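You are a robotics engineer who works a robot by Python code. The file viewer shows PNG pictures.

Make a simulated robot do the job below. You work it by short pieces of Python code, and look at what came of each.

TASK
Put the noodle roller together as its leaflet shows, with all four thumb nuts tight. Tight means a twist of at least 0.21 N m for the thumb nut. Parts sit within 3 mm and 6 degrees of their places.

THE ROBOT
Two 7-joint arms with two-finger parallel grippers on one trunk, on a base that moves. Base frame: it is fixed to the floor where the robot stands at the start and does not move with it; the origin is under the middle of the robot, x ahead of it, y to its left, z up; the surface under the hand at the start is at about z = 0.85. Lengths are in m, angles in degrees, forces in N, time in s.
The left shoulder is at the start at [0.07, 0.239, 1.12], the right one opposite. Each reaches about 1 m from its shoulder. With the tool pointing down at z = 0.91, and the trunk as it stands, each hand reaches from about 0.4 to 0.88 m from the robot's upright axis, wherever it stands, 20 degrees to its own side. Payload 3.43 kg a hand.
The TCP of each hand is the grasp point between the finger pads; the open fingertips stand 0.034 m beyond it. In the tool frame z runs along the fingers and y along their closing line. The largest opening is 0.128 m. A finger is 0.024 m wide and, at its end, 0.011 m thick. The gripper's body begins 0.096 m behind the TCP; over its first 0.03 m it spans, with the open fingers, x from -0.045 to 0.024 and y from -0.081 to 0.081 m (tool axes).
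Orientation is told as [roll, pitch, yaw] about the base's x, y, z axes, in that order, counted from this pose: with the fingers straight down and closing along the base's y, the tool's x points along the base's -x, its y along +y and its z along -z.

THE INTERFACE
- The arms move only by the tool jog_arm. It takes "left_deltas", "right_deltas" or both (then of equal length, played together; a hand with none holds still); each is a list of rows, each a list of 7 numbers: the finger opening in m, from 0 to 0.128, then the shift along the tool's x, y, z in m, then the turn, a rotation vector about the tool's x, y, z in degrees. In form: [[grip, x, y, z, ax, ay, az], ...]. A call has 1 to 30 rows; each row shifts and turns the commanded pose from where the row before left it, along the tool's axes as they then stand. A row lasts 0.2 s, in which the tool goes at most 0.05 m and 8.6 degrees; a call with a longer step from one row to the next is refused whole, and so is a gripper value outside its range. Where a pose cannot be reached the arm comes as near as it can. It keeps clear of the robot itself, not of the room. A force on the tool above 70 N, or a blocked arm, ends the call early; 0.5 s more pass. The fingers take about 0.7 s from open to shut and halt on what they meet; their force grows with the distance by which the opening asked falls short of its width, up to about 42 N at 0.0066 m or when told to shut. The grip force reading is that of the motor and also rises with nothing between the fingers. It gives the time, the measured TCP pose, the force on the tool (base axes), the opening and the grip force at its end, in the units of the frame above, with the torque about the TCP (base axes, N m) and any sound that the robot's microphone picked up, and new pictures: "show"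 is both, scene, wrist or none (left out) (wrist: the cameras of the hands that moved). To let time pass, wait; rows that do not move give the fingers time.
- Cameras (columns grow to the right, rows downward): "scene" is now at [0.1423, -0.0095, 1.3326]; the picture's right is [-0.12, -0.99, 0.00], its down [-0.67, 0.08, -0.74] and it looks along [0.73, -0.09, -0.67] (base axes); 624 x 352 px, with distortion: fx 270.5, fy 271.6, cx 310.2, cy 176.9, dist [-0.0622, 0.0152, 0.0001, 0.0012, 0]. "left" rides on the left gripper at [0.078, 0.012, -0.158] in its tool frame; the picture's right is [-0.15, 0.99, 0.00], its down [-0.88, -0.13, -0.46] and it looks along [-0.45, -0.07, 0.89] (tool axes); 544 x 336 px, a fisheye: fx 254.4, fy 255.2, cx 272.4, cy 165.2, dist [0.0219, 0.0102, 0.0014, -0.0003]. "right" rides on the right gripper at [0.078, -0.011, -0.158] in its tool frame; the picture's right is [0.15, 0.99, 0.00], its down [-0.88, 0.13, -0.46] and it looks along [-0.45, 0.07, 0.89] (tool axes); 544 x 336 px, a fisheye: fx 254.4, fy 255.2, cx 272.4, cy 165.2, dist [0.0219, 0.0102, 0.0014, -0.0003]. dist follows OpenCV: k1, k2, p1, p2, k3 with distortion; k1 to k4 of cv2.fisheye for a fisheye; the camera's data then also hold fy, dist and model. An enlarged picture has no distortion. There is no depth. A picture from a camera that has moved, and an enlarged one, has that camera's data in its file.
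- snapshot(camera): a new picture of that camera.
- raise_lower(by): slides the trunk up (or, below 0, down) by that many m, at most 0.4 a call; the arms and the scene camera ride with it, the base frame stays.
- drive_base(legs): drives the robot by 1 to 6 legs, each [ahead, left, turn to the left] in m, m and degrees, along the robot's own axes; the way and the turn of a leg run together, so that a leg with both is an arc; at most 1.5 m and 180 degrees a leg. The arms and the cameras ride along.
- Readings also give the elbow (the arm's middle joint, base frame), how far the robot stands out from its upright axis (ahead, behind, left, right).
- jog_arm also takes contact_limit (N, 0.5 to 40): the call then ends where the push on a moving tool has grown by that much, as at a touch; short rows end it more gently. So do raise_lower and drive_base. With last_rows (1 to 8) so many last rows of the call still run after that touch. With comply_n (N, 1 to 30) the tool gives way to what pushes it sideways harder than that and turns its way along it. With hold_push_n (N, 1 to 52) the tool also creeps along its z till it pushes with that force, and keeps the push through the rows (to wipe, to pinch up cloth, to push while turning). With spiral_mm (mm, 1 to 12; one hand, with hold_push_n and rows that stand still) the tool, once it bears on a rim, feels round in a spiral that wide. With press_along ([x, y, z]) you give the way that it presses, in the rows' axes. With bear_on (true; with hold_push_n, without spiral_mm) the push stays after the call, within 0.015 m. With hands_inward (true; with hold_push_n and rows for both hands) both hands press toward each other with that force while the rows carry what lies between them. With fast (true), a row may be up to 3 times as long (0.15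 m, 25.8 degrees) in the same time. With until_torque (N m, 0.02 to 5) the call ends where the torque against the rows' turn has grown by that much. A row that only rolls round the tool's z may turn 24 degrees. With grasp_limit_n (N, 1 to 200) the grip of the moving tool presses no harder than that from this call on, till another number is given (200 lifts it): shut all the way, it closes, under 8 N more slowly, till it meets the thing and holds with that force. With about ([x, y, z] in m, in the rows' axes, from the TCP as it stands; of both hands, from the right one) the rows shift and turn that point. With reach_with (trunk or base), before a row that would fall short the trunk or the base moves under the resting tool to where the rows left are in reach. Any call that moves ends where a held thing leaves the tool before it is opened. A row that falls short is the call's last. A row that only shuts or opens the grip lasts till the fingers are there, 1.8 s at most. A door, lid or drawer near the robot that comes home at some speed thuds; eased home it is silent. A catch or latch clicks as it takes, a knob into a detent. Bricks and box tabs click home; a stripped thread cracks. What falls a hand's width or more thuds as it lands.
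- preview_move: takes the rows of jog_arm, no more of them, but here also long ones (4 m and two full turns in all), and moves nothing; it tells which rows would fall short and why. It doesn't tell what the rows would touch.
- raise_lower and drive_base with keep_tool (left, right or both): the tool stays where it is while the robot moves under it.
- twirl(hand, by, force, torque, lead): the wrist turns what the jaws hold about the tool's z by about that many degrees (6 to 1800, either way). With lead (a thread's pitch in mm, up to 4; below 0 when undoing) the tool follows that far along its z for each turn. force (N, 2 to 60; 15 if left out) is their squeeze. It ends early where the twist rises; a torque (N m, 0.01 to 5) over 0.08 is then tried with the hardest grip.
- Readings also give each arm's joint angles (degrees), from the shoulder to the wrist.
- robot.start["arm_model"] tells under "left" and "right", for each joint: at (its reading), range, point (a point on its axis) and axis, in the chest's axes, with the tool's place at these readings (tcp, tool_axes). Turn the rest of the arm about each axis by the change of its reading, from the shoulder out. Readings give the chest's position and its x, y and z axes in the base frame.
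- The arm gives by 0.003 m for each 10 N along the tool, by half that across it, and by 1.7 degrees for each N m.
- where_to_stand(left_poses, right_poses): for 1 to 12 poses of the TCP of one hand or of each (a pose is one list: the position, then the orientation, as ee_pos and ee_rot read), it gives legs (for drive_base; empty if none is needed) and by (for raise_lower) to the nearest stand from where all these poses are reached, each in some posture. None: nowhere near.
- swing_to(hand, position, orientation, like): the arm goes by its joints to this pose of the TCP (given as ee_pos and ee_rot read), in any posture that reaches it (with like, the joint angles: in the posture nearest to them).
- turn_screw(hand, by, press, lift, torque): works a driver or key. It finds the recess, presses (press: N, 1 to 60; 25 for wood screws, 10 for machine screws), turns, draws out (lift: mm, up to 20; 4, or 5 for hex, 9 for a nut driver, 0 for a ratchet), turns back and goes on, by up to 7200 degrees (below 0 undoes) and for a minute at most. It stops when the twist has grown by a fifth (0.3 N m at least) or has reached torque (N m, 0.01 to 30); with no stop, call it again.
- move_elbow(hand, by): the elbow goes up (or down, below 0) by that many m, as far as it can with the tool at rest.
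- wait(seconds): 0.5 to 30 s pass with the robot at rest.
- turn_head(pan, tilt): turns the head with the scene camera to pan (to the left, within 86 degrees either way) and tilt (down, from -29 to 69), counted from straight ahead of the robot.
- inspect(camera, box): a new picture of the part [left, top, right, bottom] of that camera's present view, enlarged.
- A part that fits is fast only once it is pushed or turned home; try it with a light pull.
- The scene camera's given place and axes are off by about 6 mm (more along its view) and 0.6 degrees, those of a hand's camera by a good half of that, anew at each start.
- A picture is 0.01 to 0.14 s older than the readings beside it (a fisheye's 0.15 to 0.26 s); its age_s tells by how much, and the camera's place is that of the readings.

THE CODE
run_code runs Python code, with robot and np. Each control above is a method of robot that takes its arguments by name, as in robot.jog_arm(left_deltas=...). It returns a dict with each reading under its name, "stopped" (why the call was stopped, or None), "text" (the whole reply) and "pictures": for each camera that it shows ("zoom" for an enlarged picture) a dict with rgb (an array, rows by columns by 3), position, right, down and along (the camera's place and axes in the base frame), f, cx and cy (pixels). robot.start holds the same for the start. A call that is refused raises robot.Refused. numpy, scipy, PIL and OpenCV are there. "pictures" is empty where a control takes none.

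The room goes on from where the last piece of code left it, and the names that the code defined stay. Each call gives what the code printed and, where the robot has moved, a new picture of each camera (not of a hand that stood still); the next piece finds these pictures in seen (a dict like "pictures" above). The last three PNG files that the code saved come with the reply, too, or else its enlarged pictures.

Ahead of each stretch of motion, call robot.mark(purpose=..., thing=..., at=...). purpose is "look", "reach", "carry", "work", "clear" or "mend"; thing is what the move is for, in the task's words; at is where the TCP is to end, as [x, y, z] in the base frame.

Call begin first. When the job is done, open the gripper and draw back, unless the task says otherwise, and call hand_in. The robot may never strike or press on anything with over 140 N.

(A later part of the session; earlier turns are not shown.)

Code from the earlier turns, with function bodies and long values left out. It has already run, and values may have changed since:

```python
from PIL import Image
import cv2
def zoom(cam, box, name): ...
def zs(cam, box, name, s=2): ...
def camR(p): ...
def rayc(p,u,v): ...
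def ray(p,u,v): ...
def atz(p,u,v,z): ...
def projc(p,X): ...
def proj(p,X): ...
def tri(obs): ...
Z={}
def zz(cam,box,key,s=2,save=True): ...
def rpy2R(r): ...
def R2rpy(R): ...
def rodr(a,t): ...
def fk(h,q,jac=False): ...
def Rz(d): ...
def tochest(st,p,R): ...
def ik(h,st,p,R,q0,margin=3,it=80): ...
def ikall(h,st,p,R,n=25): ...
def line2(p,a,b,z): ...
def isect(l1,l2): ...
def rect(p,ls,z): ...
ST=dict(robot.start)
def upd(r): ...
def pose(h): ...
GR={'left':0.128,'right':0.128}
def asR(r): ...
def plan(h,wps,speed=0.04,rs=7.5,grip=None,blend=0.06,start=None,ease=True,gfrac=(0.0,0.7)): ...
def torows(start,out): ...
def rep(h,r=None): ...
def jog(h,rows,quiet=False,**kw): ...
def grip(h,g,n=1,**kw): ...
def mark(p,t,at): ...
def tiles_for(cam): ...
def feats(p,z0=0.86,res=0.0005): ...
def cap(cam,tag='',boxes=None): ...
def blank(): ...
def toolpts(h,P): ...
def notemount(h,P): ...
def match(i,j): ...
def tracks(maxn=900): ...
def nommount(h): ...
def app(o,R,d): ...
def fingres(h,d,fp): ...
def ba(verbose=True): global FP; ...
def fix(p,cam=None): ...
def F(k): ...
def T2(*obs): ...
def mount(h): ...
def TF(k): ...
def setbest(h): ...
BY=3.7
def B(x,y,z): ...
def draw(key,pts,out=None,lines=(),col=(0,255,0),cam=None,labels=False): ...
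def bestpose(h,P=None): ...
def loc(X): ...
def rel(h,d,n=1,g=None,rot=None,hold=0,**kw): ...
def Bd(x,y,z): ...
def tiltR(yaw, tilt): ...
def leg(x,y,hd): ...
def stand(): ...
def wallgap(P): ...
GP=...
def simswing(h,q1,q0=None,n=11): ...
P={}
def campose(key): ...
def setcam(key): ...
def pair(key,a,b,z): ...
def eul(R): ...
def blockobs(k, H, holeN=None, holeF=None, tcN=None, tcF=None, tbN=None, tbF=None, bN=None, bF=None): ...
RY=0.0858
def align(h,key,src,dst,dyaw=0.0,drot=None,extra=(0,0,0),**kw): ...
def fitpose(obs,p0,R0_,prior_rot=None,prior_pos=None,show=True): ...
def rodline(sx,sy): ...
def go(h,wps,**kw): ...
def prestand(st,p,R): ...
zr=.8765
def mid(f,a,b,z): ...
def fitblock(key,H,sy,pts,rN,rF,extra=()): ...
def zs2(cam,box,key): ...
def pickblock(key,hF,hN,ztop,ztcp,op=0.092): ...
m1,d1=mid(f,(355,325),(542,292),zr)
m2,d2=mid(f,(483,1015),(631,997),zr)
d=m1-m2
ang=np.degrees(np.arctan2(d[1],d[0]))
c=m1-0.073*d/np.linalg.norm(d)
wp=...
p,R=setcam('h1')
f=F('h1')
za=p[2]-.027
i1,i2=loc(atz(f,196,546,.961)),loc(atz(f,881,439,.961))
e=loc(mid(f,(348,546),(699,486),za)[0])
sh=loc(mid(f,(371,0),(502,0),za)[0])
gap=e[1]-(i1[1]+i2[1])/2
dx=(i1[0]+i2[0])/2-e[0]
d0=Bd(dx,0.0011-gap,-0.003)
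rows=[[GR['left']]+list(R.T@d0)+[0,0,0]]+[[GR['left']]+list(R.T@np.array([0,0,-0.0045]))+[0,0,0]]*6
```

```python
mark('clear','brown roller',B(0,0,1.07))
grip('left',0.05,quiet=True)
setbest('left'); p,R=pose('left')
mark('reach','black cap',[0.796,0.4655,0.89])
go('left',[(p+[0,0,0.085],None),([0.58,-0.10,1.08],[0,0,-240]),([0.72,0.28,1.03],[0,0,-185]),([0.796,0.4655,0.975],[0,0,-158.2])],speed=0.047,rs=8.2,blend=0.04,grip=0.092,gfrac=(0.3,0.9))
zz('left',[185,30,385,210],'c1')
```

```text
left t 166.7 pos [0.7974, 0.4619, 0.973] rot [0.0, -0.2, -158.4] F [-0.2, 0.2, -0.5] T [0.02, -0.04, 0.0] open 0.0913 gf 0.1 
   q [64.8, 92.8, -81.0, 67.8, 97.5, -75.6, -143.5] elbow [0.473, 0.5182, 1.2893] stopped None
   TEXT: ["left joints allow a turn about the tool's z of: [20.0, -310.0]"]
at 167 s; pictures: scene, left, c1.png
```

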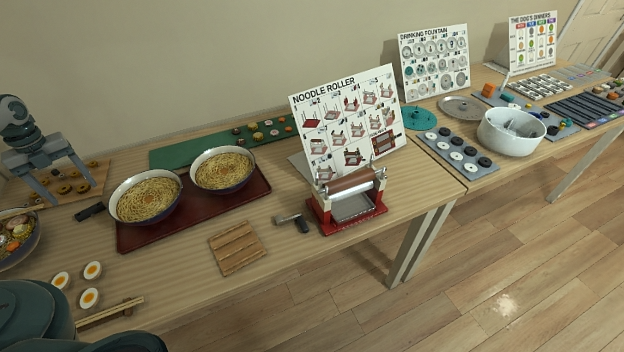

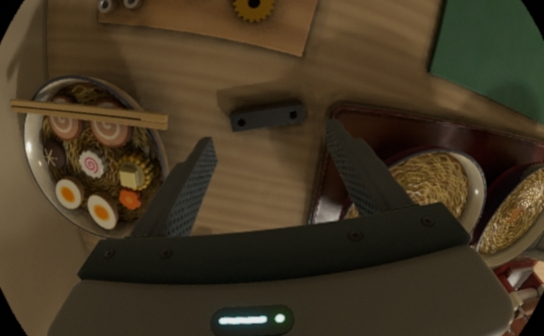

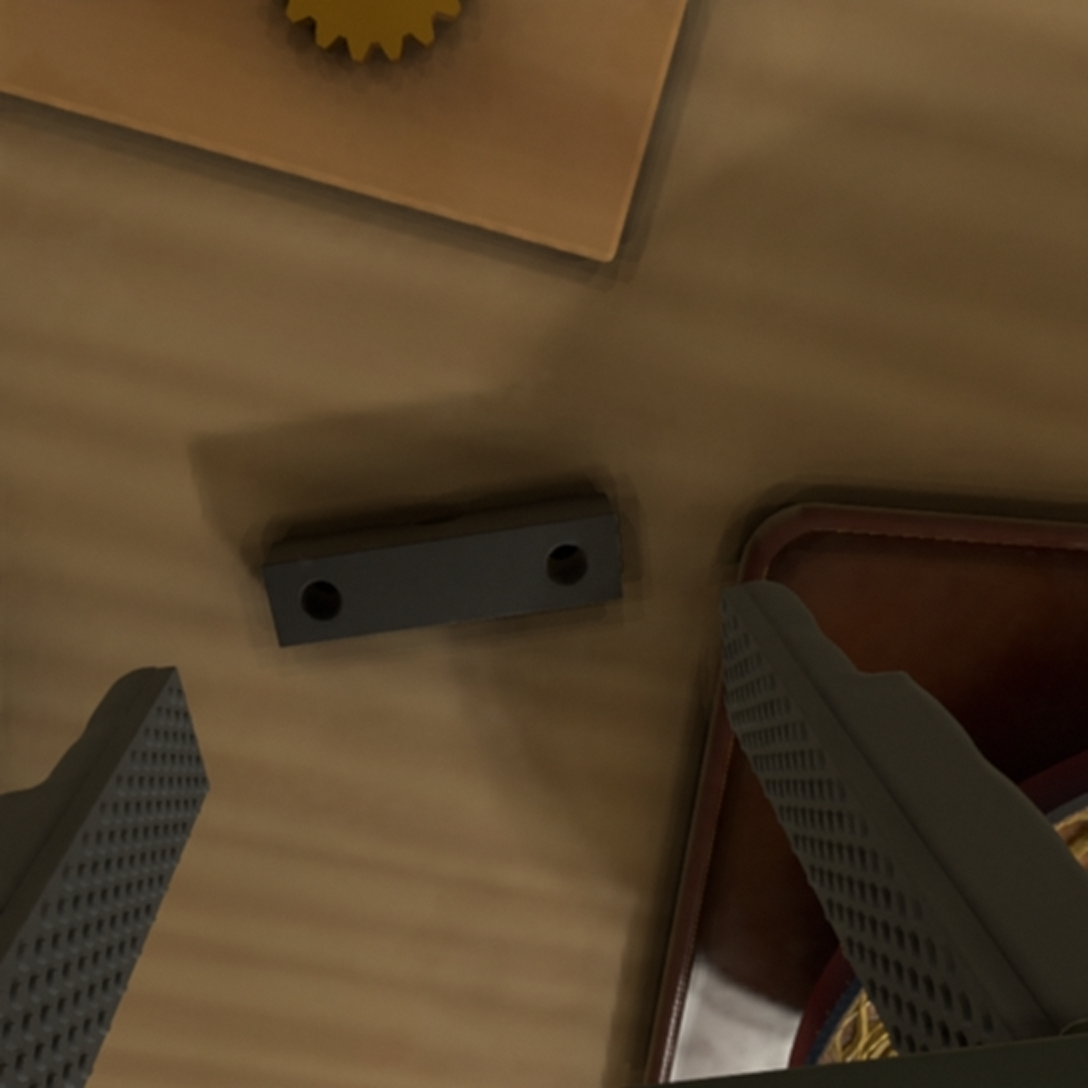

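```python
notemount('left',seen['left'])
zz('left',[60,0,300,60],'bd7',save=False)
p,R=pickblock('c1',(566,564),(321,600),0.871,0.8905,op=0.09)
tg=B(0,RY,1.092)
mark('carry','black cap',B(0,RY,1.0))
go('left',[(p+[0,0,0.10],None),([0.68,0.2,1.05],[0,0,-125]),([0.56,-0.08,1.095],[0,0,-93]),(tg,[0,0,BY-90])],speed=0.045,blend=0.04)
zz('left',[195,40,345,190],'h1')
```

```text
[0.7955 0.4647 0.871 ] -68.12236636843157 0.05580063706555944
left t 168.7 pos [0.7937, 0.4663, 0.8914] rot [-0.2, 0.1, -158.0] F [0.5, -0.4, 0.5] T [0.01, 0.0, -0.01] open 0.0786 gf 42.2 
   q [57.4, 89.3, -86.8, 64.2, 103.3, -63.5, -145.4] elbow [0.4885, 0.4986, 1.2711] stopped None
   TEXT: ["left joints allow a turn about the tool's z of: [20.0, -310.0]"]
left t 174.2 pos [0.5328, -0.191, 1.093] rot [0.2, 0.0, -86.3] F [0.2, 0.4, -0.5] T [0.0, 0.01, 0.0] open 0.0786 gf 42.0 
   q [85.2, 36.5, -76.7, 105.6, 88.7, -100.9, 23.0] elbow [0.6083, 0.1336, 1.2655] stopped None
   TEXT: ["left joints allow a turn about the tool's z of: [190.0, -150.0]"]
at 174 s; pictures: scene, left, h1.png
```

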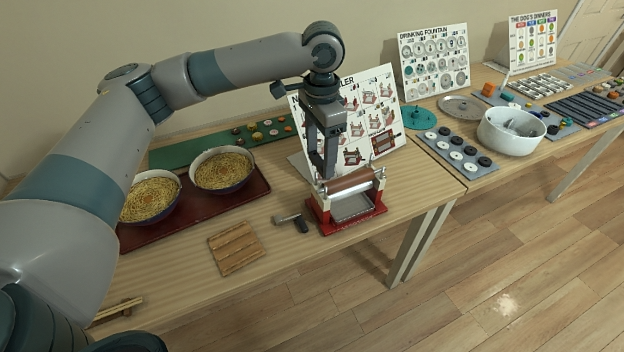

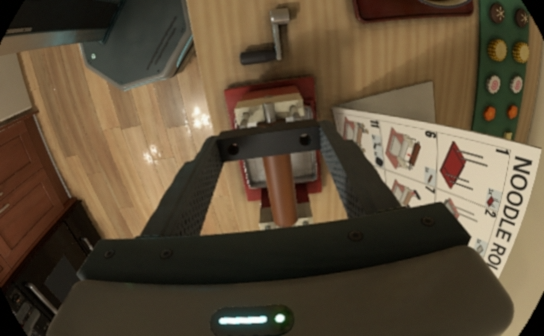

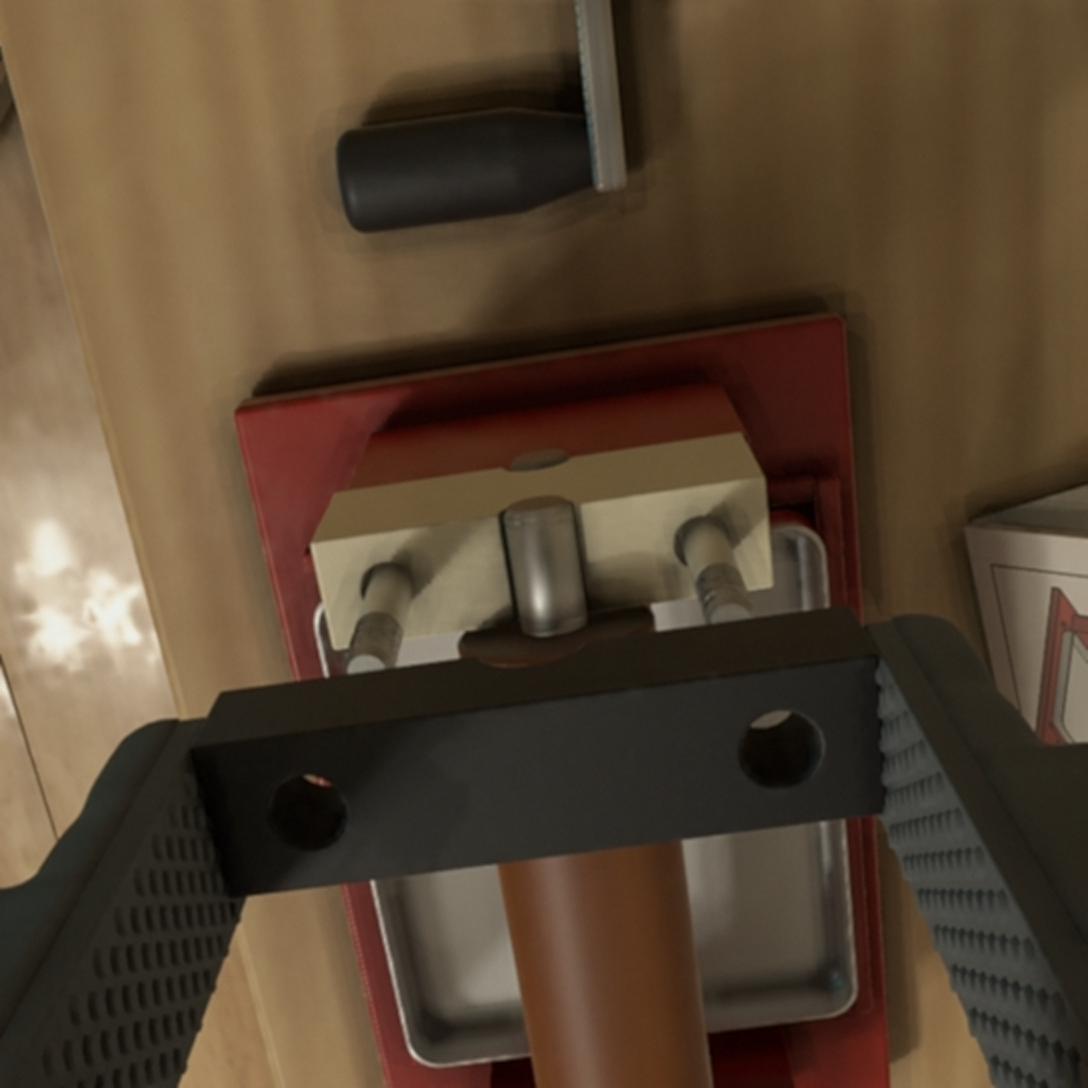

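```python
src,dst,dy=fitblock('h1',.019,1,[(308,812),(781,749),(192,749),(877,656),(232,897),(884,813),(220,693),(849,606)],(365,672),(730,621),
   extra=[((-.069,.104,0),(235,409)),((.069,.104,0),(845,317))])
align('left','h1',src,dst,dyaw=dy,extra=Bd(-0.0003,-0.0003,.004))
r=rel('left',[0,0,-0.055],n=12,contact_limit=7)
print(loc(bestpose('left')[0]))
```

```text
res [ 0.6 -0.4 -0.7 -0.1  0.   0.9 -0.1  1.1 -1.9 -1.1  1.2 -2.6  0.4  0.8  0.5  1.3]
  res [ 0.1 -0.5  1.2 -0.7 -1.4  0.7 -0.6  1.1]
block [0.17 0.01 3.49] in tool [0.0024 0.0001 0.0219] base [0.0019 0.0013 0.865 ] [ 0.07 -0.12  3.67] 
 src [0.0016 0.0907 1.0513] dst [0.0016 0.0869 1.0091] tool [0.0014 0.0882 1.0922]
left t 175.3 pos [0.5315, -0.1969, 1.0541] rot [0.2, 0.0, -86.2] F [-0.1, 0.0, 0.0] T [0.01, 0.01, 0.0] open 0.0786 gf 41.4 
   q [82.0, 36.1, -78.1, 105.1, 85.1, -98.4, 22.5] elbow [0.6048, 0.1344, 1.2456] stopped None
   TEXT: ["left joints allow a turn about the tool's z of: [190.0, -150.0]"]
left t 178.6 pos [0.5331, -0.1956, 1.0044] rot [0.0, -0.1, -86.3] F [-0.1, -0.7, 0.7] T [-0.03, 0.04, 0.02] open 0.0786 gf 41.2 
   q [77.6, 36.1, -79.8, 104.3, 80.9, -95.1, 21.3] elbow [0.6016, 0.1385, 1.2162] stopped stopped in row 12 (left hand): the force on the tool changed by as much as was asked; the commanded pose now lies on the row's line, as far along as the tool got
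   TEXT: ["left joints allow a turn about the tool's z of: [190.0, -150.0]", "stopped in row 12 (left hand): the force on the tool changed by as much as was asked; the commanded pose now lies on the row's line, as far along as the tool got"]
[0.0016 0.0834 1.0046]
at 179 s; pictures: scene, left
```

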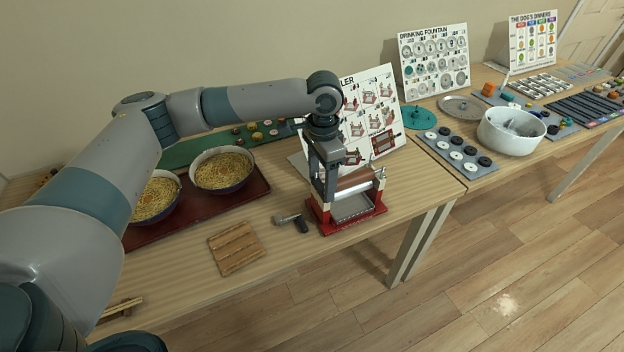

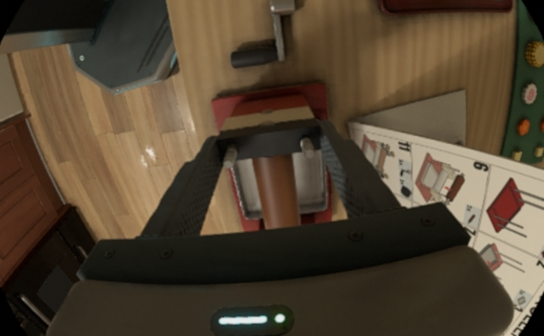

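```python
SD=(0.27,-0.03,-45)
LT=np.array([[0.7723,-0.188,1.118],[0.8707,-0.5988,1.118]])
def segd(a,b,c,d):
    A=a+np.linspace(0,1,40)[:,None]*(b-a); C=c+np.linspace(0,1,40)[:,None]*(d-c); return np.linalg.norm(A[:,None]-C[None],axis=2).min()
for n,p,R in [('pre',[.95,-.06,1.07],rpy2R([0,0,-73.3])),('hov',[.962,-.372,.975],rpy2R([0,0,-73.3])),('k2',[.962,-.372,.89],rpy2R([0,0,-73.3])),('over',[.8,-.37,1.22],rpy2R([0,0,-80])),('R hi',B(0,-.086,1.1),rpy2R([0,0,-86.3])),('R lo',B(0,-.086,1.0),rpy2R([0,0,-86.3]))]:
    q,e,W=ik('left',SD+(1.292,),p,R,np.array([75,40,-82,80,85,-85,20.])); print(n,round(e*1e3,1),q.round(0),W[3].round(2),round(np.linalg.norm(W[5]-W[1]),3),'leaflet',segd(W[3],W[5],*LT).round(3),segd(W[1],W[3],*LT).round(3))
mark('clear','black cap',B(0,RY,1.07))
grip('left',0.092,quiet=True)
setbest('left'); p,R=pose('left')
pp,RR=prestand(SD,[0.95,-0.06,1.07],rpy2R([0,0,-73.3])); print(pp)
mark('reach','black cap',[0.962,-0.372,0.89])
go('left',[(p+[0,0,0.08],None),(pp,RR)],speed=0.045,blend=0.035)
zz('scene',[300,160,394,215],'s2')
```

```text
pre 0.0 [ 82.  74. -79. 112.  90. -95.  10.] [0.88 0.27 1.28] 0.489 leaflet 0.289 0.411
hov 0.0 [ 80.  31. -84.  69.  82. -88.  10.] [ 0.89 -0.04  1.23] 0.67 leaflet 0.17 0.212
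k2 0.0 [ 74.  28. -85.  64.  79. -81.   7.] [ 0.88 -0.05  1.19] 0.686 leaflet 0.141 0.182
over 0.0 [  97.   28.  -76.   92.   98. -107.   31.] [ 0.88 -0.06  1.35] 0.582 leaflet 0.281 0.276
R hi 0.0 [ 88.  10. -81. 117.  92. -99.  65.] [ 0.82 -0.18  1.28] 0.462 leaflet 0.17 0.169
R lo 0.0 [ 78.  11. -87. 117.  80. -96.  64.] [ 0.82 -0.17  1.21] 0.464 leaflet 0.094 0.102
[0.6538 0.085  1.07  ]
left t 182.9 pos [0.6559, 0.0867, 1.0697] rot [-0.2, -0.1, -69.0] F [-0.1, -0.8, -0.7] T [0.0, 0.0, 0.0] open 0.0927 gf 0.1 
   q [78.5, 74.4, -73.3, 112.9, 89.4, -96.0, 9.7] elbow [0.5557, 0.4091, 1.2685] stopped None
   TEXT: ["left joints allow a turn about the tool's z of: [180.0, -160.0]"]
at 183 s; pictures: scene, left, s2.png
```

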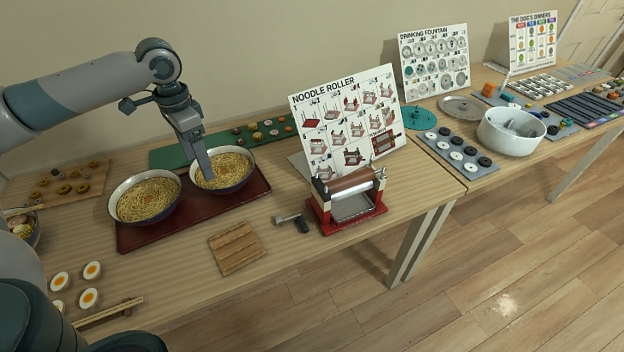

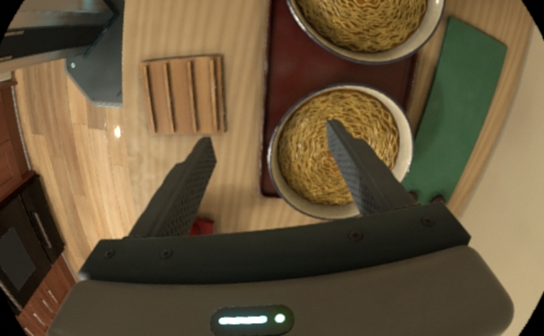

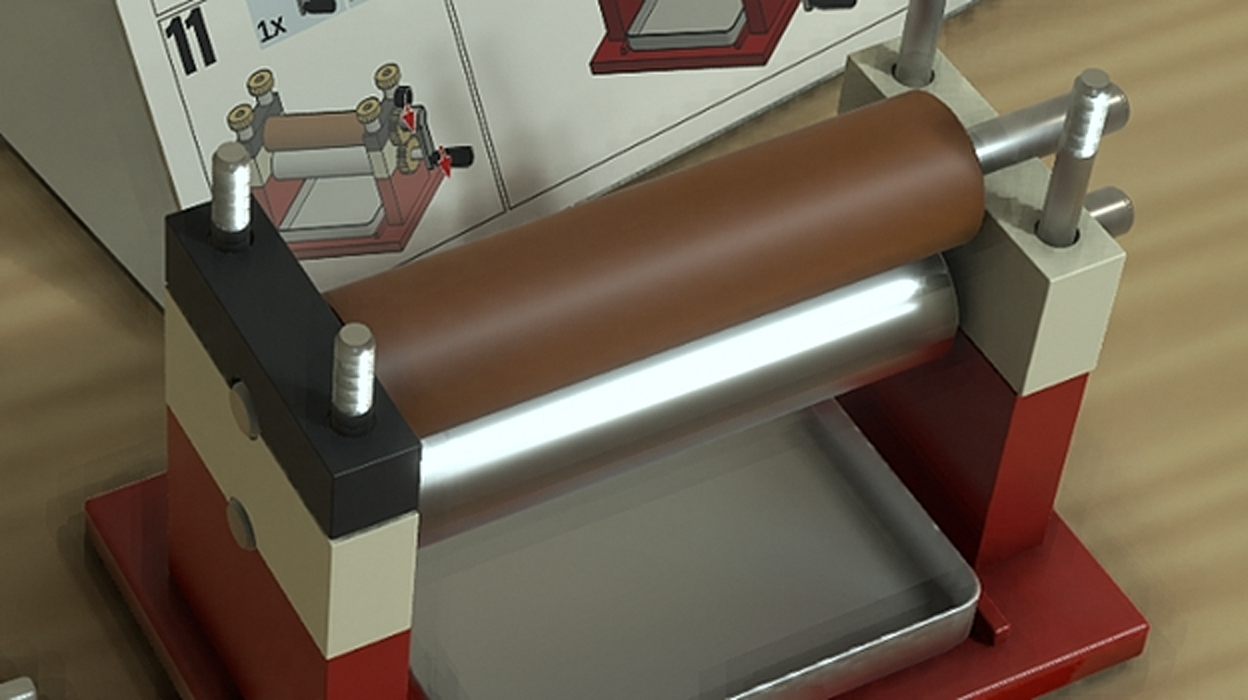

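```python
r=upd(robot.drive_base(legs=[leg(*SD)])); rep('left',r); print(stand())
setbest('left')
go('left',[([0.962,-0.28,1.02],[0,0,-73.3]),([0.962,-0.372,0.975],None)],speed=0.04,blend=0.04)
zz('left',[185,30,385,210],'c1')
W=np.array(ST['left_elbow']); p,R=pose('left'); print(segd(W,p-0.236*R[:,2],*LT))
```

```text
left t 185.2 pos [0.9504, -0.0613, 1.0713] rot [-0.1, -0.3, -73.6] F [-0.6, 0.0, 0.7] T [-0.02, 0.01, 0.0] open 0.0927 gf 0.0 
   q [78.5, 74.5, -73.3, 113.1, 89.5, -96.0, 9.8] elbow [0.8771, 0.2716, 1.2702] stopped None
(0.2719, -0.0318, -45.0, 1.2905)
left t 188.4 pos [0.9655, -0.3722, 0.974] rot [0.0, 0.1, -73.4] F [-0.5, -0.1, -0.6] T [-0.02, 0.04, 0.0] open 0.0927 gf 0.0 
   q [77.0, 31.6, -77.9, 71.3, 77.8, -91.2, 10.1] elbow [0.8927, -0.0383, 1.2146] stopped None
   TEXT: ["left joints allow a turn about the tool's z of: [180.0, -160.0]"]
0.1717476259965715
at 188 s; pictures: scene, right, left, c1.png
```

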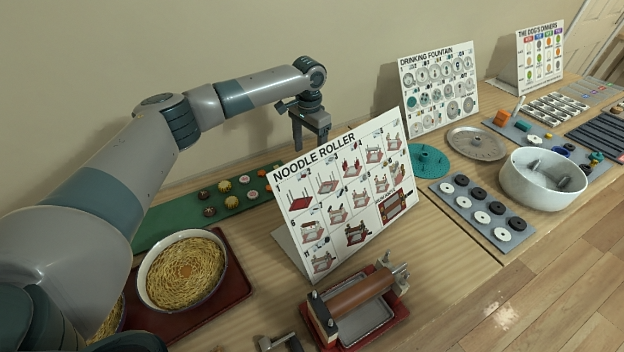

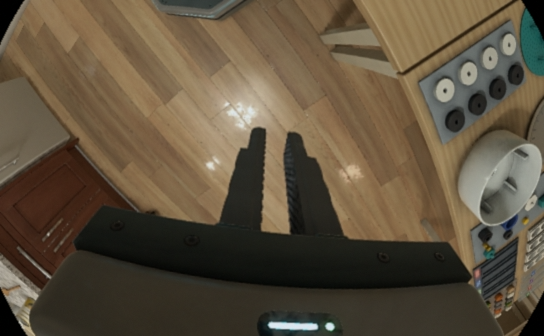

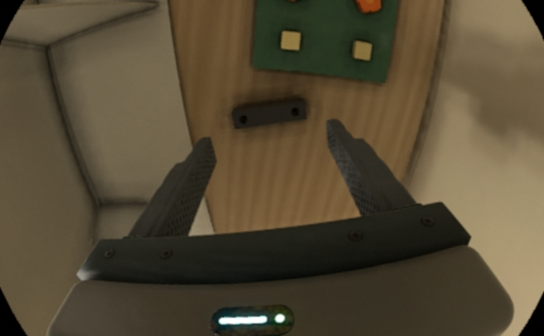

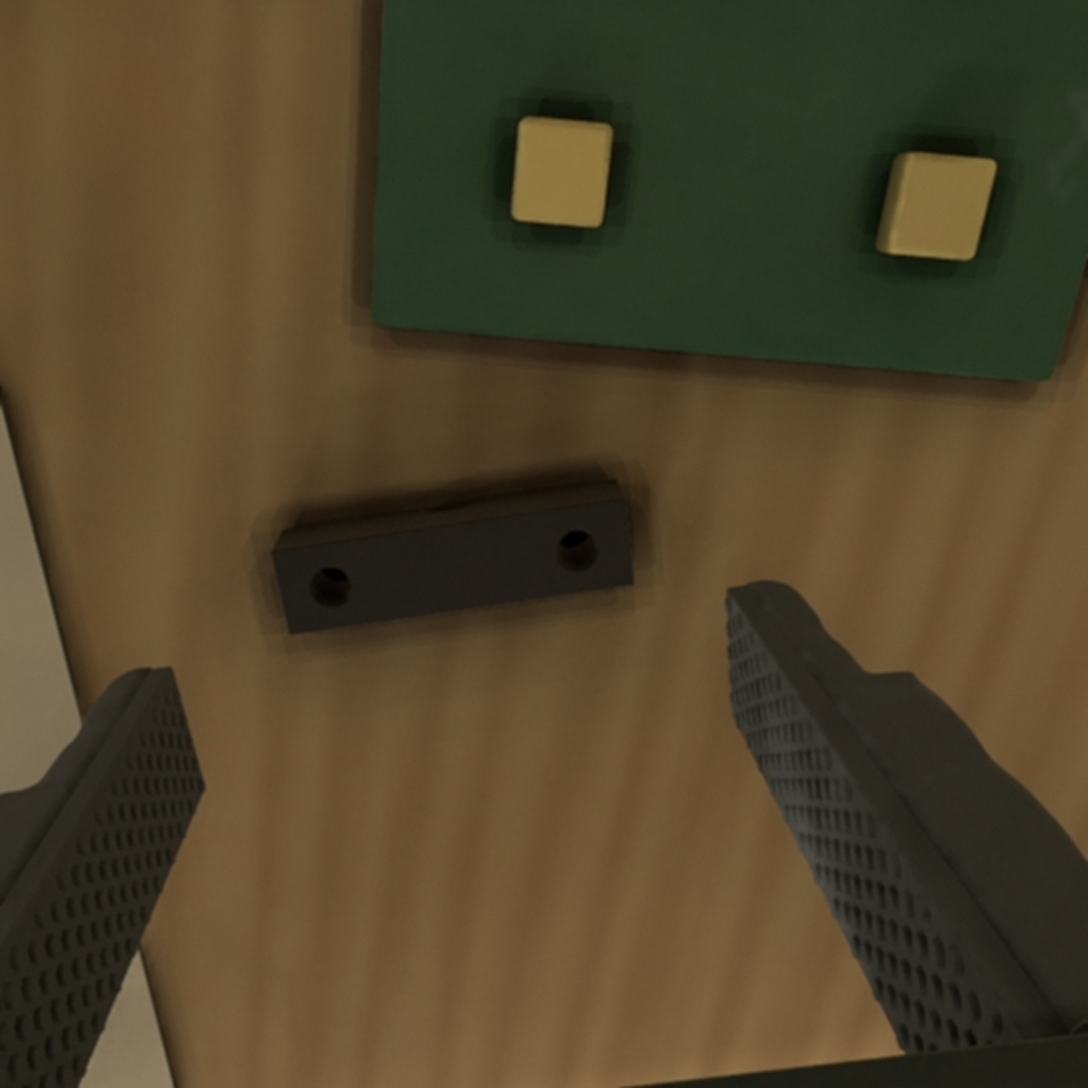

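```python
notemount('left',seen['left'])
p,R=pickblock('c1',(577,551),(331,587),0.871,0.8905,op=0.09)
SA=(0.25,0.145,-45)
pp,RR=prestand(SA,B(0,-RY,1.19),rpy2R([0,0,BY-90])); print(pp)
mark('carry','black cap',B(0,-RY,1.003))
go('left',[(p+[0,0,0.32],None),([0.72,-0.47,1.215],[0,0,-82]),(pp,RR)],speed=0.045,blend=0.07)
r=upd(robot.drive_base(legs=[leg(*SA)])); print(stand(),r['stopped'])
upd(robot.turn_head(pan=-20,tilt=48))
setbest('left')
go('left',[(B(0,-RY,1.098),[0,0,BY-90])],speed=0.04)
zz('left',[195,40,345,190],'h1')
```

```text
[ 0.9635 -0.3709  0.871 ] 16.63405166262103 0.05555183876528698
left t 190.5 pos [0.9637, -0.3707, 0.8925] rot [0.0, 0.4, -72.9] F [0.9, 0.1, 1.5] T [0.01, -0.03, -0.02] open 0.0787 gf 42.1 
   q [71.6, 30.1, -80.3, 67.3, 75.1, -84.3, 8.9] elbow [0.8799, -0.0416, 1.1739] stopped None
   TEXT: ["left joints allow a turn about the tool's z of: [180.0, -170.0]"]
[ 0.5636 -0.5412  1.19  ]
left t 194.9 pos [0.5642, -0.536, 1.1886] rot [-0.1, -0.4, -86.5] F [-0.6, -0.3, -1.0] T [-0.03, -0.02, 0.03] open 0.0787 gf 41.6 
   q [101.5, -3.2, -84.3, 78.6, 100.0, -96.7, 41.7] elbow [0.7437, -0.2469, 1.3815] stopped None
   TEXT: ["left joints allow a turn about the tool's z of: [210.0, -130.0]"]
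(0.2512, 0.1467, -45.3, 1.2924) None
left t 200.1 pos [0.5409, -0.3643, 1.0956] rot [0.0, -0.1, -86.5] F [0.4, 0.3, -1.1] T [-0.01, -0.02, 0.05] open 0.0787 gf 41.6 
   q [94.5, -3.0, -89.3, 81.1, 94.1, -90.9, 43.0] elbow [0.7293, -0.0764, 1.3256] stopped None
   TEXT: ["left joints allow a turn about the tool's z of: [210.0, -130.0]"]
at 200 s; pictures: scene, right, left, h1.png
```

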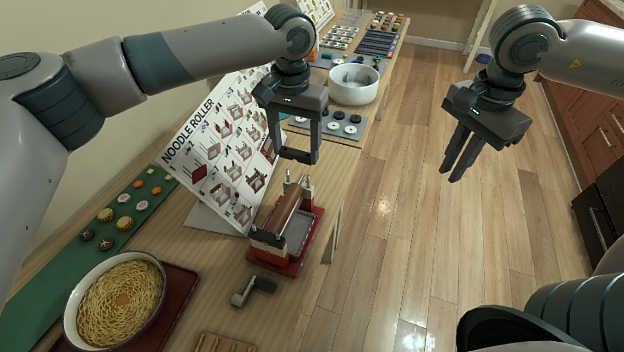

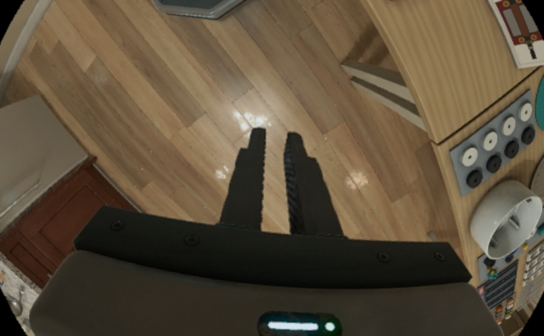

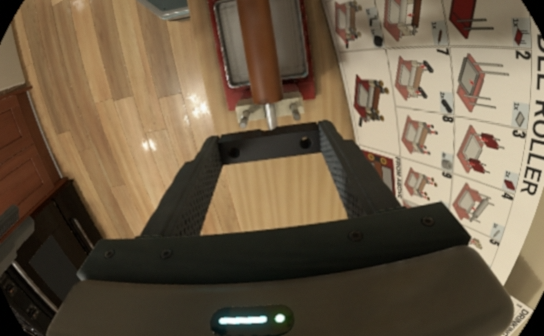

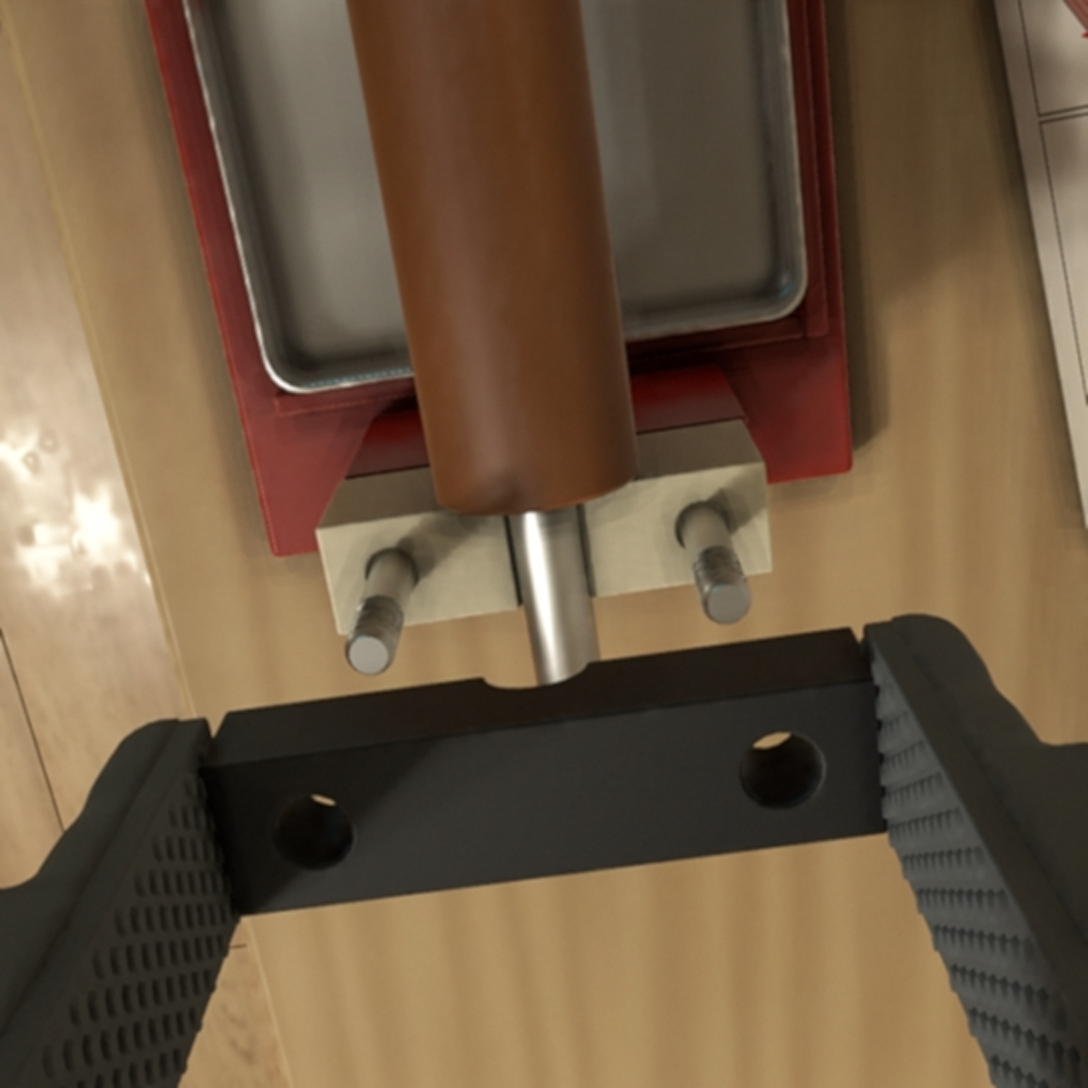

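```python
src,dst,dy=fitblock('h1',.019,-1,[(313,832),(783,769),(199,768),(877,678),(239,916),(887,831),(226,712),(851,628)],(369,654),(727,603),
   extra=[((-.069,-.104,0),(273,556)),((.069,-.104,0),(851,470))])
align('left','h1',src,dst,dyaw=dy,extra=Bd(0,-0.0002,.004))
r=rel('left',[0,0,-0.055],n=12,contact_limit=7)
print(loc(bestpose('left')[0]))
```

```text
res [ 1.4 -0.9 -0.7  0.2 -0.1  2.2  1.2  0.6 -2.6 -1.8 -0.5 -1.   0.8  1.   0.3 -0.4]
  res [-0.3  0.2  0.2 -0.5  0.5  0.  -0.4  0.5]
block [-0.09  0.03  3.25] in tool [-0.0003  0.      0.0223] base [-0.0011 -0.0009  0.8652] [ 0.02 -0.    3.6 ] 
 src [-0.0012 -0.0864  1.0572] dst [-0.0013 -0.0867  1.0092] tool [-0.0013 -0.086   1.0985]
left t 201.4 pos [0.5399, -0.3635, 1.0531] rot [0.0, -0.1, -85.9] F [0.0, 0.3, -0.3] T [-0.01, 0.02, 0.0] open 0.0787 gf 41.5 
   q [91.0, -3.1, -91.4, 81.3, 90.9, -88.6, 43.7] elbow [0.7306, -0.0776, 1.2984] stopped None
   TEXT: ["left joints allow a turn about the tool's z of: [210.0, -130.0]"]
left t 204.5 pos [0.5422, -0.3654, 1.0052] rot [0.1, -0.1, -85.9] F [-0.6, -0.6, 0.0] T [0.03, -0.04, 0.01] open 0.0787 gf 42.1 
   q [87.9, -3.3, -94.3, 80.7, 88.4, -85.4, 43.4] elbow [0.7291, -0.0807, 1.2683] stopped stopped in row 12 (left hand): the force on the tool changed by as much as was asked; the commanded pose now lies on the row's line, as far along as the tool got
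   TEXT: ["left joints allow a turn about the tool's z of: [210.0, -130.0]", "stopped in row 12 (left hand): the force on the tool changed by as much as was asked; the commanded pose now lies on the row's line, as far along as the tool got"]
[ 0.0001 -0.0867  1.0054]
at 204 s; pictures: scene, left
```

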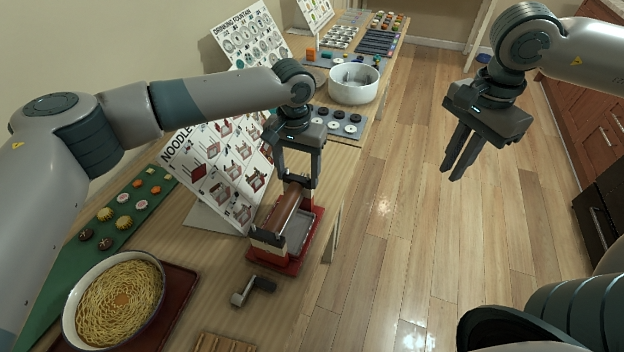

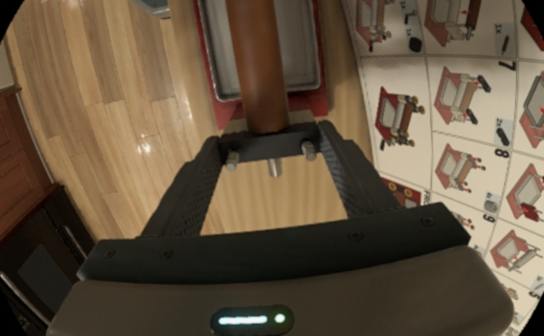

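```python
def rectify(cam,X0,half=0.02,res=0.0001,ax=None):
    ax=np.eye(3) if ax is None else ax
    n=int(round(2*half/res)); g=(np.arange(n)-(n-1)/2)*res; U,V=np.meshgrid(g,g)
    Pw=np.array(X0)+U.reshape(-1,1)*ax[:,0]+V.reshape(-1,1)*ax[:,1]
    uv=proj(cam,Pw).astype(np.float32).reshape(n,n,2)
    return cv2.remap(cam['rgb'],uv[...,0],uv[...,1],cv2.INTER_LINEAR,borderMode=cv2.BORDER_REPLICATE),g
def circ(cam,X0,radii,search=0.004,ax=None,res=0.0001,sat=12.):
    ax=np.eye(3) if ax is None else ax
    im,g=rectify(cam,X0,max(radii)+search+0.002,res,ax); f=cv2.GaussianBlur(im.astype(np.float32),(0,0),1.5)
    gx=cv2.Sobel(f,cv2.CV_32F,1,0)/8; gy=cv2.Sobel(f,cv2.CV_32F,0,1)/8; n=len(g); m=int(search/res); c=(n-1)/2
    S=np.zeros((2*m+1,2*m+1),np.float32); o=np.arange(-m,m+1,dtype=np.float32); OX,OY=np.meshgrid(o,o)
    for r in radii:
        for t in np.linspace(0,2*np.pi,72,endpoint=False):
            mx=(OX+c+r/res*np.cos(t)).astype(np.float32); my=(OY+c+r/res*np.sin(t)).astype(np.float32)
            a=cv2.remap(gx,mx,my,cv2.INTER_LINEAR); b=cv2.remap(gy,mx,my,cv2.INTER_LINEAR)
            S+=np.sqrt(np.minimum(np.linalg.norm(a*np.cos(t)+b*np.sin(t),axis=2),sat))
    S=cv2.GaussianBlur(S,(0,0),1.0); i,j=np.unravel_index(S.argmax(),S.shape); du,dv=o[j]*res,o[i]*res
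    v=im.copy()
    for r in radii:
        for t in np.linspace(0,2*np.pi,24,endpoint=False): cv2.circle(v,(int(round(c+o[j]+r/res*np.cos(t))),int(round(c+o[i]+r/res*np.sin(t)))),1,(0,255,0),-1)
    return np.array(X0)+du*ax[:,0]+dv*ax[:,1],float(S.max()/72/len(radii)),cv2.resize(v,(260,260),interpolation=cv2.INTER_AREA)
def strip(ims,name='v'): Image.fromarray(np.concatenate(ims,1)).save(name+'.png')
for n,k,rs in [('sl3','bd3',np.arange(.0075,.0105,.00025)),('sl3','bd3',np.arange(.0035,.0056,.00025)),('nut3','bd6',np.arange(.013,.0175,.00025)),('nut3','bd6',np.arange(.003,.0056,.00025)),('gear2','bd3',np.arange(.005,.0075,.00025)),('cap','bd6',np.arange(.008,.013,.0005))]:
    sc=[circ(F(k),P[n],[r],search=.003)[1] for r in rs]; print(n,rs[int(np.argmax(sc))].round(5),np.round(sc,1))
rs=np.arange(.0025,.0045,.0002); sc=[circ(F('h1'),B(-.0293,-.0867,1.009),[r],search=.002)[1] for r in rs]; print('rod',rs.round(4),np.round(sc,1))
strip([circ(F('bd3'),P['sl3'],[.009,.0045])[2],circ(F('bd6'),P['nut3'],[.015,.004])[2],circ(F('bd3'),P['gear2'],[.006,.02])[2],circ(F('h1'),B(-.028,-.0858,1.009),[.003])[2]])
```

```text
sl3 0.009 [1.6 1.6 1.5 1.5 1.7 2.2 2.4 2.3 1.8 1.7 1.6 1.6 1.5]
sl3 0.00425 [2.  2.2 2.7 2.9 2.9 2.7 2.6 2.4 2.1]
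nut3 0.014 [1.2 1.3 1.5 1.9 2.  1.7 1.5 1.4 1.3 1.3 1.3 1.3 1.3 1.3 1.3 1.3 1.3 1.2 1.2]
nut3 0.0045 [1.7 1.8 1.8 2.  2.2 2.6 2.7 2.4 2.3 2.2 1.8]
gear2 0.00625 [2.  2.  2.  2.3 2.8 2.9 2.6 2.  1.7 1.5]
cap 0.0125 [0.9 1.  1.  1.1 1.2 1.3 1.2 1.3 1.3 1.3]
rod [0.0025 0.0027 0.0029 0.0031 0.0033 0.0035 0.0037 0.0039 0.0041 0.0043] [2.2 2.9 3.3 3.1 2.9 2.6 2.4 2.4 2.3 2.2]
at 204 s; pictures: v.png
```

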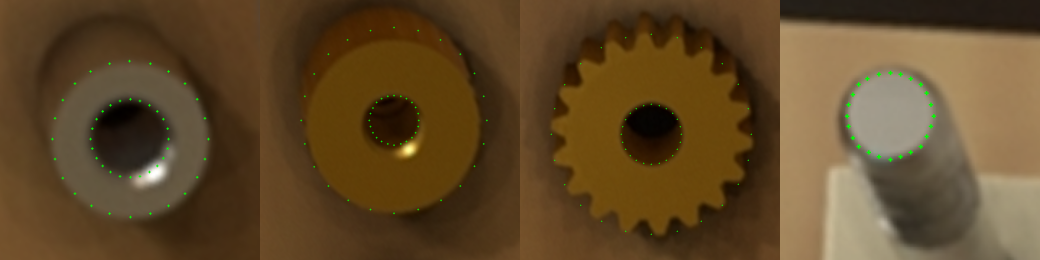

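```python
RAD=dict(sl1=.009,sl2=.009,sl3=.009,sl4=.009,nut1=.014,nut2=.014,nut3=.014,nut4=.014,gear1=.0205,gear2=.0205,cap=.011,peg1=.0035,peg2=.0035,peg3=.0035,peg4=.0035)
ONB=set(RAD)
def clear(n,yaw,op,on):
    c=P[n]; best=(1,None)
    for m in on:
        if m==n: continue
        d=Rz(-yaw)@(P[m]-c); dx=max(abs(d[0])-.012,0); ay=abs(d[1]); dy=max(op/2-ay,ay-(op/2+.013),0)
        best=min(best,(np.hypot(dx,dy)-RAD[m],m))
    G=GP@rpy2R([0,0,yaw]).T+[c[0],c[1],.895]
    return best,min(wallgap(G))
on=set(ONB)
for n,op in [('sl3',.027),('sl2',.027),('sl1',.027),('sl4',.027),('nut3',.036),('nut1',.036),('nut2',.036),('nut4',.036)]:
    print(n,' '.join(f"{y}:{clear(n,y,op,on)[0][0]*1e3:.0f}/{clear(n,y,op,on)[1]*1e3:.0f}" for y in range(-100,41,10)))
    on.discard(n)
print(atz(F('c1'),0,0,.9))
```

```text
sl3 -100:13/45 -90:13/47 -80:12/44 -70:10/40 -60:8/37 -50:8/38 -40:10/41 -30:10/47 -20:10/56 -10:8/67 0:8/80 10:10/76 20:14/64 30:18/54 40:15/46
sl2 -100:-4/10 -90:-4/12 -80:-4/9 -70:-4/4 -60:-4/2 -50:-1/2 -40:0/5 -30:-1/12 -20:1/20 -10:2/31 0:2/44 10:0/41 20:-1/28 30:1/18 40:5/10
sl1 -100:2/34 -90:-0/36 -80:0/35 -70:2/34 -60:2/36 -50:1/41 -40:-0/50 -30:0/62 -20:-3/64 -10:-4/63 0:-2/65 10:-1/62 20:-2/57 30:-3/55 40:-3/56
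sl4 -100:5/-0 -90:3/2 -80:3/1 -70:5/-0 -60:8/2 -50:12/7 -40:16/16 -30:19/28 -20:22/30 -10:20/29 0:18/31 10:15/28 20:11/23 30:7/21 40:4/22
nut3 -100:-3/17 -90:-2/19 -80:3/16 -70:7/11 -60:11/9 -50:14/10 -40:18/13 -30:19/19 -20:18/28 -10:17/38 0:15/51 10:12/48 20:8/36 30:4/25 40:-1/17
nut1 -100:10/16 -90:9/18 -80:8/17 -70:9/16 -60:12/18 -50:17/23 -40:22/32 -30:26/44 -20:29/46 -10:32/46 0:28/48 10:25/45 20:21/40 30:15/37 40:11/38
nut2 -100:2/17 -90:3/19 -80:4/16 -70:3/11 -60:2/9 -50:5/10 -40:10/13 -30:15/19 -20:18/28 -10:22/39 0:25/51 10:27/48 20:23/36 30:18/26 40:15/18
nut4 -100:11/-17 -90:8/-15 -80:4/-18 -70:0/-23 -60:-3/-25 -50:-4/-24 -40:-4/-21 -30:-4/-15 -20:-4/-6 -10:-4/5 0:-4/17 10:-3/14 20:1/2 30:3/-8 40:5/-17
[ 0.8769 -0.2797  0.9   ]
at 204 s; pictures: none, as the robot has not moved
```

```python
def toboard(n,yaw,op,zh=0.955):
    p,R=setbest('left'); c=P[n]; y0=R2rpy(R)[2]; yy=lambda s:[0,0,y0+(yaw-y0)*s]
    mark('reach',{'s':'sleeve','n':'thumb nut','g':'gear','c':'end cap'}[n[0]],[c[0],c[1],0.895])
    go('left',[([p[0],p[1],1.085],None),([0.655,-0.11,1.085],yy(.25)),([0.83,0.12,1.06],yy(.55)),([c[0]-0.02,c[1]-0.06,1.0],yy(.95)),([c[0],c[1],zh],yy(1))],speed=0.048,blend=0.05,grip=op,gfrac=(0.3,0.8))
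def findpart(n,radii,key='pk'):
    sn=robot.snapshot(camera='left')['pictures']['left']; notemount('left',sn); u,v=proj(fix(sn,'left'),P[n])[0]
    zz('left',[u-45,v-45,u+45,v+45],key,save=False)
    c,sc,im=circ(F(key),P[n],radii,search=0.005); print(n,'found',c,'shift mm',((c-P[n])*1e3).round(1),'score',round(sc,2))
    return c,sc,im
mark('clear','black cap',B(0,-RY,1.085))
grip('left',0.092,quiet=True)
for n in ('sl1','sl2','sl3','sl4','nut1','nut2','nut3','nut4'): P[n][2]=0.8738
toboard('sl3',-25,0.027)
c,sc,im=findpart('sl3',[.009,.0047])
zz('scene',[245,165,335,275],'s2',s=1); strip([im,cv2.resize(Z['pk']['rgb'],(260,260),interpolation=cv2.INTER_AREA)])
```

```text
left t 210.4 pos [0.9691, 0.5034, 0.9543] rot [-0.3, 0.3, -25.0] F [0.9, 0.3, -0.5] T [0.02, -0.02, -0.04] open 0.0268 gf 0.1 
   q [86.2, 110.9, -103.3, 96.3, 89.7, -73.3, 5.5] elbow [0.6747, 0.6405, 1.2909] stopped None
   TEXT: ["left joints allow a turn about the tool's z of: [170.0, -160.0]"]
sl3 found [0.9694 0.5042 0.8738] shift mm [0.5 1.6 0. ] score 2.6
at 210 s; pictures: scene, left, s2.png, v.png
```

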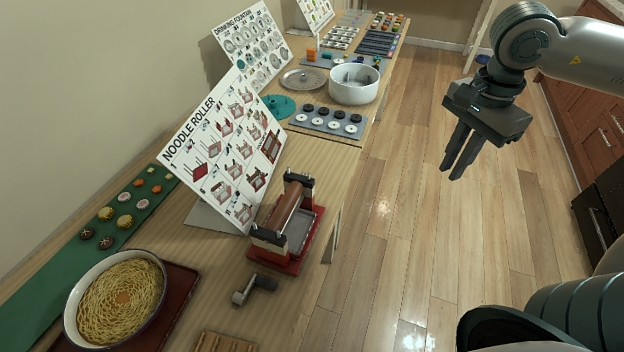

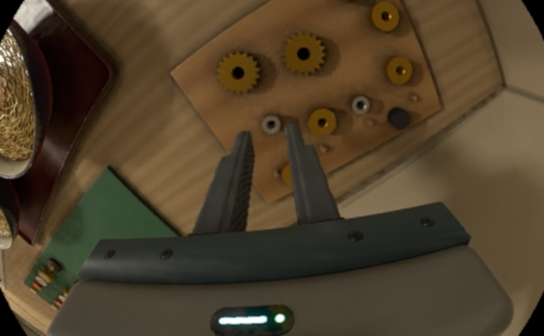

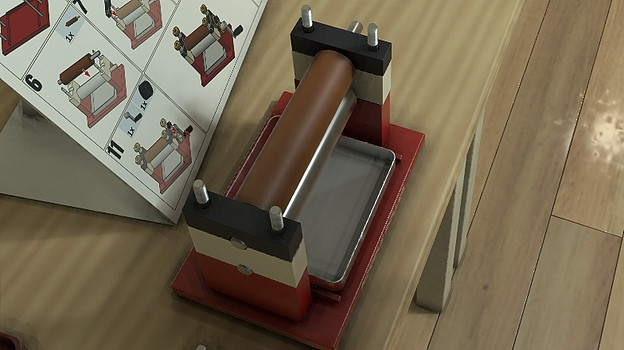

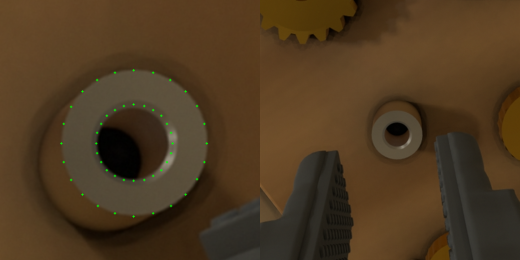

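```python
RODS=dict(RF=(1,-1),RN=(-1,-1),LF=(1,1),LN=(-1,1))
def rodtop(n): return B(RODS[n][0]*.028,RODS[n][1]*RY,1.009)
INH={}
def pickround(c,yaw,ztcp,dia,off=(0,0),key='pk',force=25):
    p,R=setcam(key); Rt=rpy2R([0,0,yaw]); g=np.array([c[0],c[1],ztcp])+Rt@[off[0],off[1],0]
    go('left',[(g+[0,0,0.028],Rt),(g,None)],speed=0.022,blend=0.015,quiet=True)
    print('before grip F',ST['left_force'])
    grip('left',dia-0.012,grasp_limit_n=force); assert abs(ST['left_opening']-dia)<0.003
    p,R=setbest('left'); INH['z']=p[2]-c[2]; print('top at tool z',INH['z'],'offset',R.T@(c-p))
def torod(rn,thing,yaw=-60,zh=1.083,zend=1.02):
    p,R=pose('left'); t=rodtop(rn); y0=R2rpy(R)[2]; yy=lambda s:[0,0,y0+(yaw-y0)*s]
    mark('carry',thing,[t[0],t[1],zend])
    go('left',[(p+[0,0,0.12],None),([0.84,0.14,1.06],yy(.45)),([0.655,-0.11,1.09],yy(.8)),([t[0],t[1],zh],yy(1))],speed=0.047,blend=0.05)
def measure(rn,radii,key='h1'):
    zz('left',[220,75,330,175],key,save=False); p,R=setcam(key)
    ct,s1,i1=circ(TF(key),[0,0,INH['z']],radii,search=0.004)
    sx,sy=RODS[rn]; r1,s2,i2=circ(F(key),rodtop(rn),[.00295],search=0.004)
    print('in hand',(ct*1e3).round(2),round(s1,2),'rod',loc(r1),round(s2,2),'tool',loc(p),R2rpy(R).round(2))
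    strip([i1,i2,cv2.resize(Z[key]['rgb'],(260,260),interpolation=cv2.INTER_AREA)])
    return ct,r1
pickround(c,-25,0.895,0.018)
torod('RF','sleeve')
ct,r1=measure('RF',[.009,.0047]); Image.fromarray(Z['h1']['rgb']).save('h1.png')
```

```text
before grip F [0.8, -0.1, -0.1]
left t 213.5 pos [0.9704, 0.5045, 0.8949] rot [0.1, 0.1, -25.0] F [-0.2, 0.6, -0.3] T [-0.02, 0.01, 0.04] open 0.0159 gf 23.2 
   q [87.9, 107.8, -114.3, 93.3, 88.8, -63.7, 6.0] elbow [0.6951, 0.6297, 1.2827] stopped None
   TEXT: ["left joints allow a turn about the tool's z of: [170.0, -160.0]"]
top at tool z 0.021704408683561494 offset [ 0.0011 -0.0006  0.0217]
left t 219.6 pos [0.5661, -0.3626, 1.0815] rot [0.4, 0.1, -60.3] F [-0.2, 0.2, -1.1] T [-0.02, 0.0, 0.0] open 0.0159 gf 23.4 
   q [92.6, -1.3, -88.6, 80.5, 92.0, -92.0, 66.9] elbow [0.7397, -0.0721, 1.3093] stopped None
   TEXT: ["left joints allow a turn about the tool's z of: [230.0, -100.0]"]
in hand [ 0.  -0.2 21.7] 2.03 rod [ 0.0278 -0.087   1.009 ] 2.38 tool [ 0.0226 -0.0864  1.0831] [  0.34   0.12 -60.13]
at 220 s; pictures: scene, left, v.png, h1.png
```

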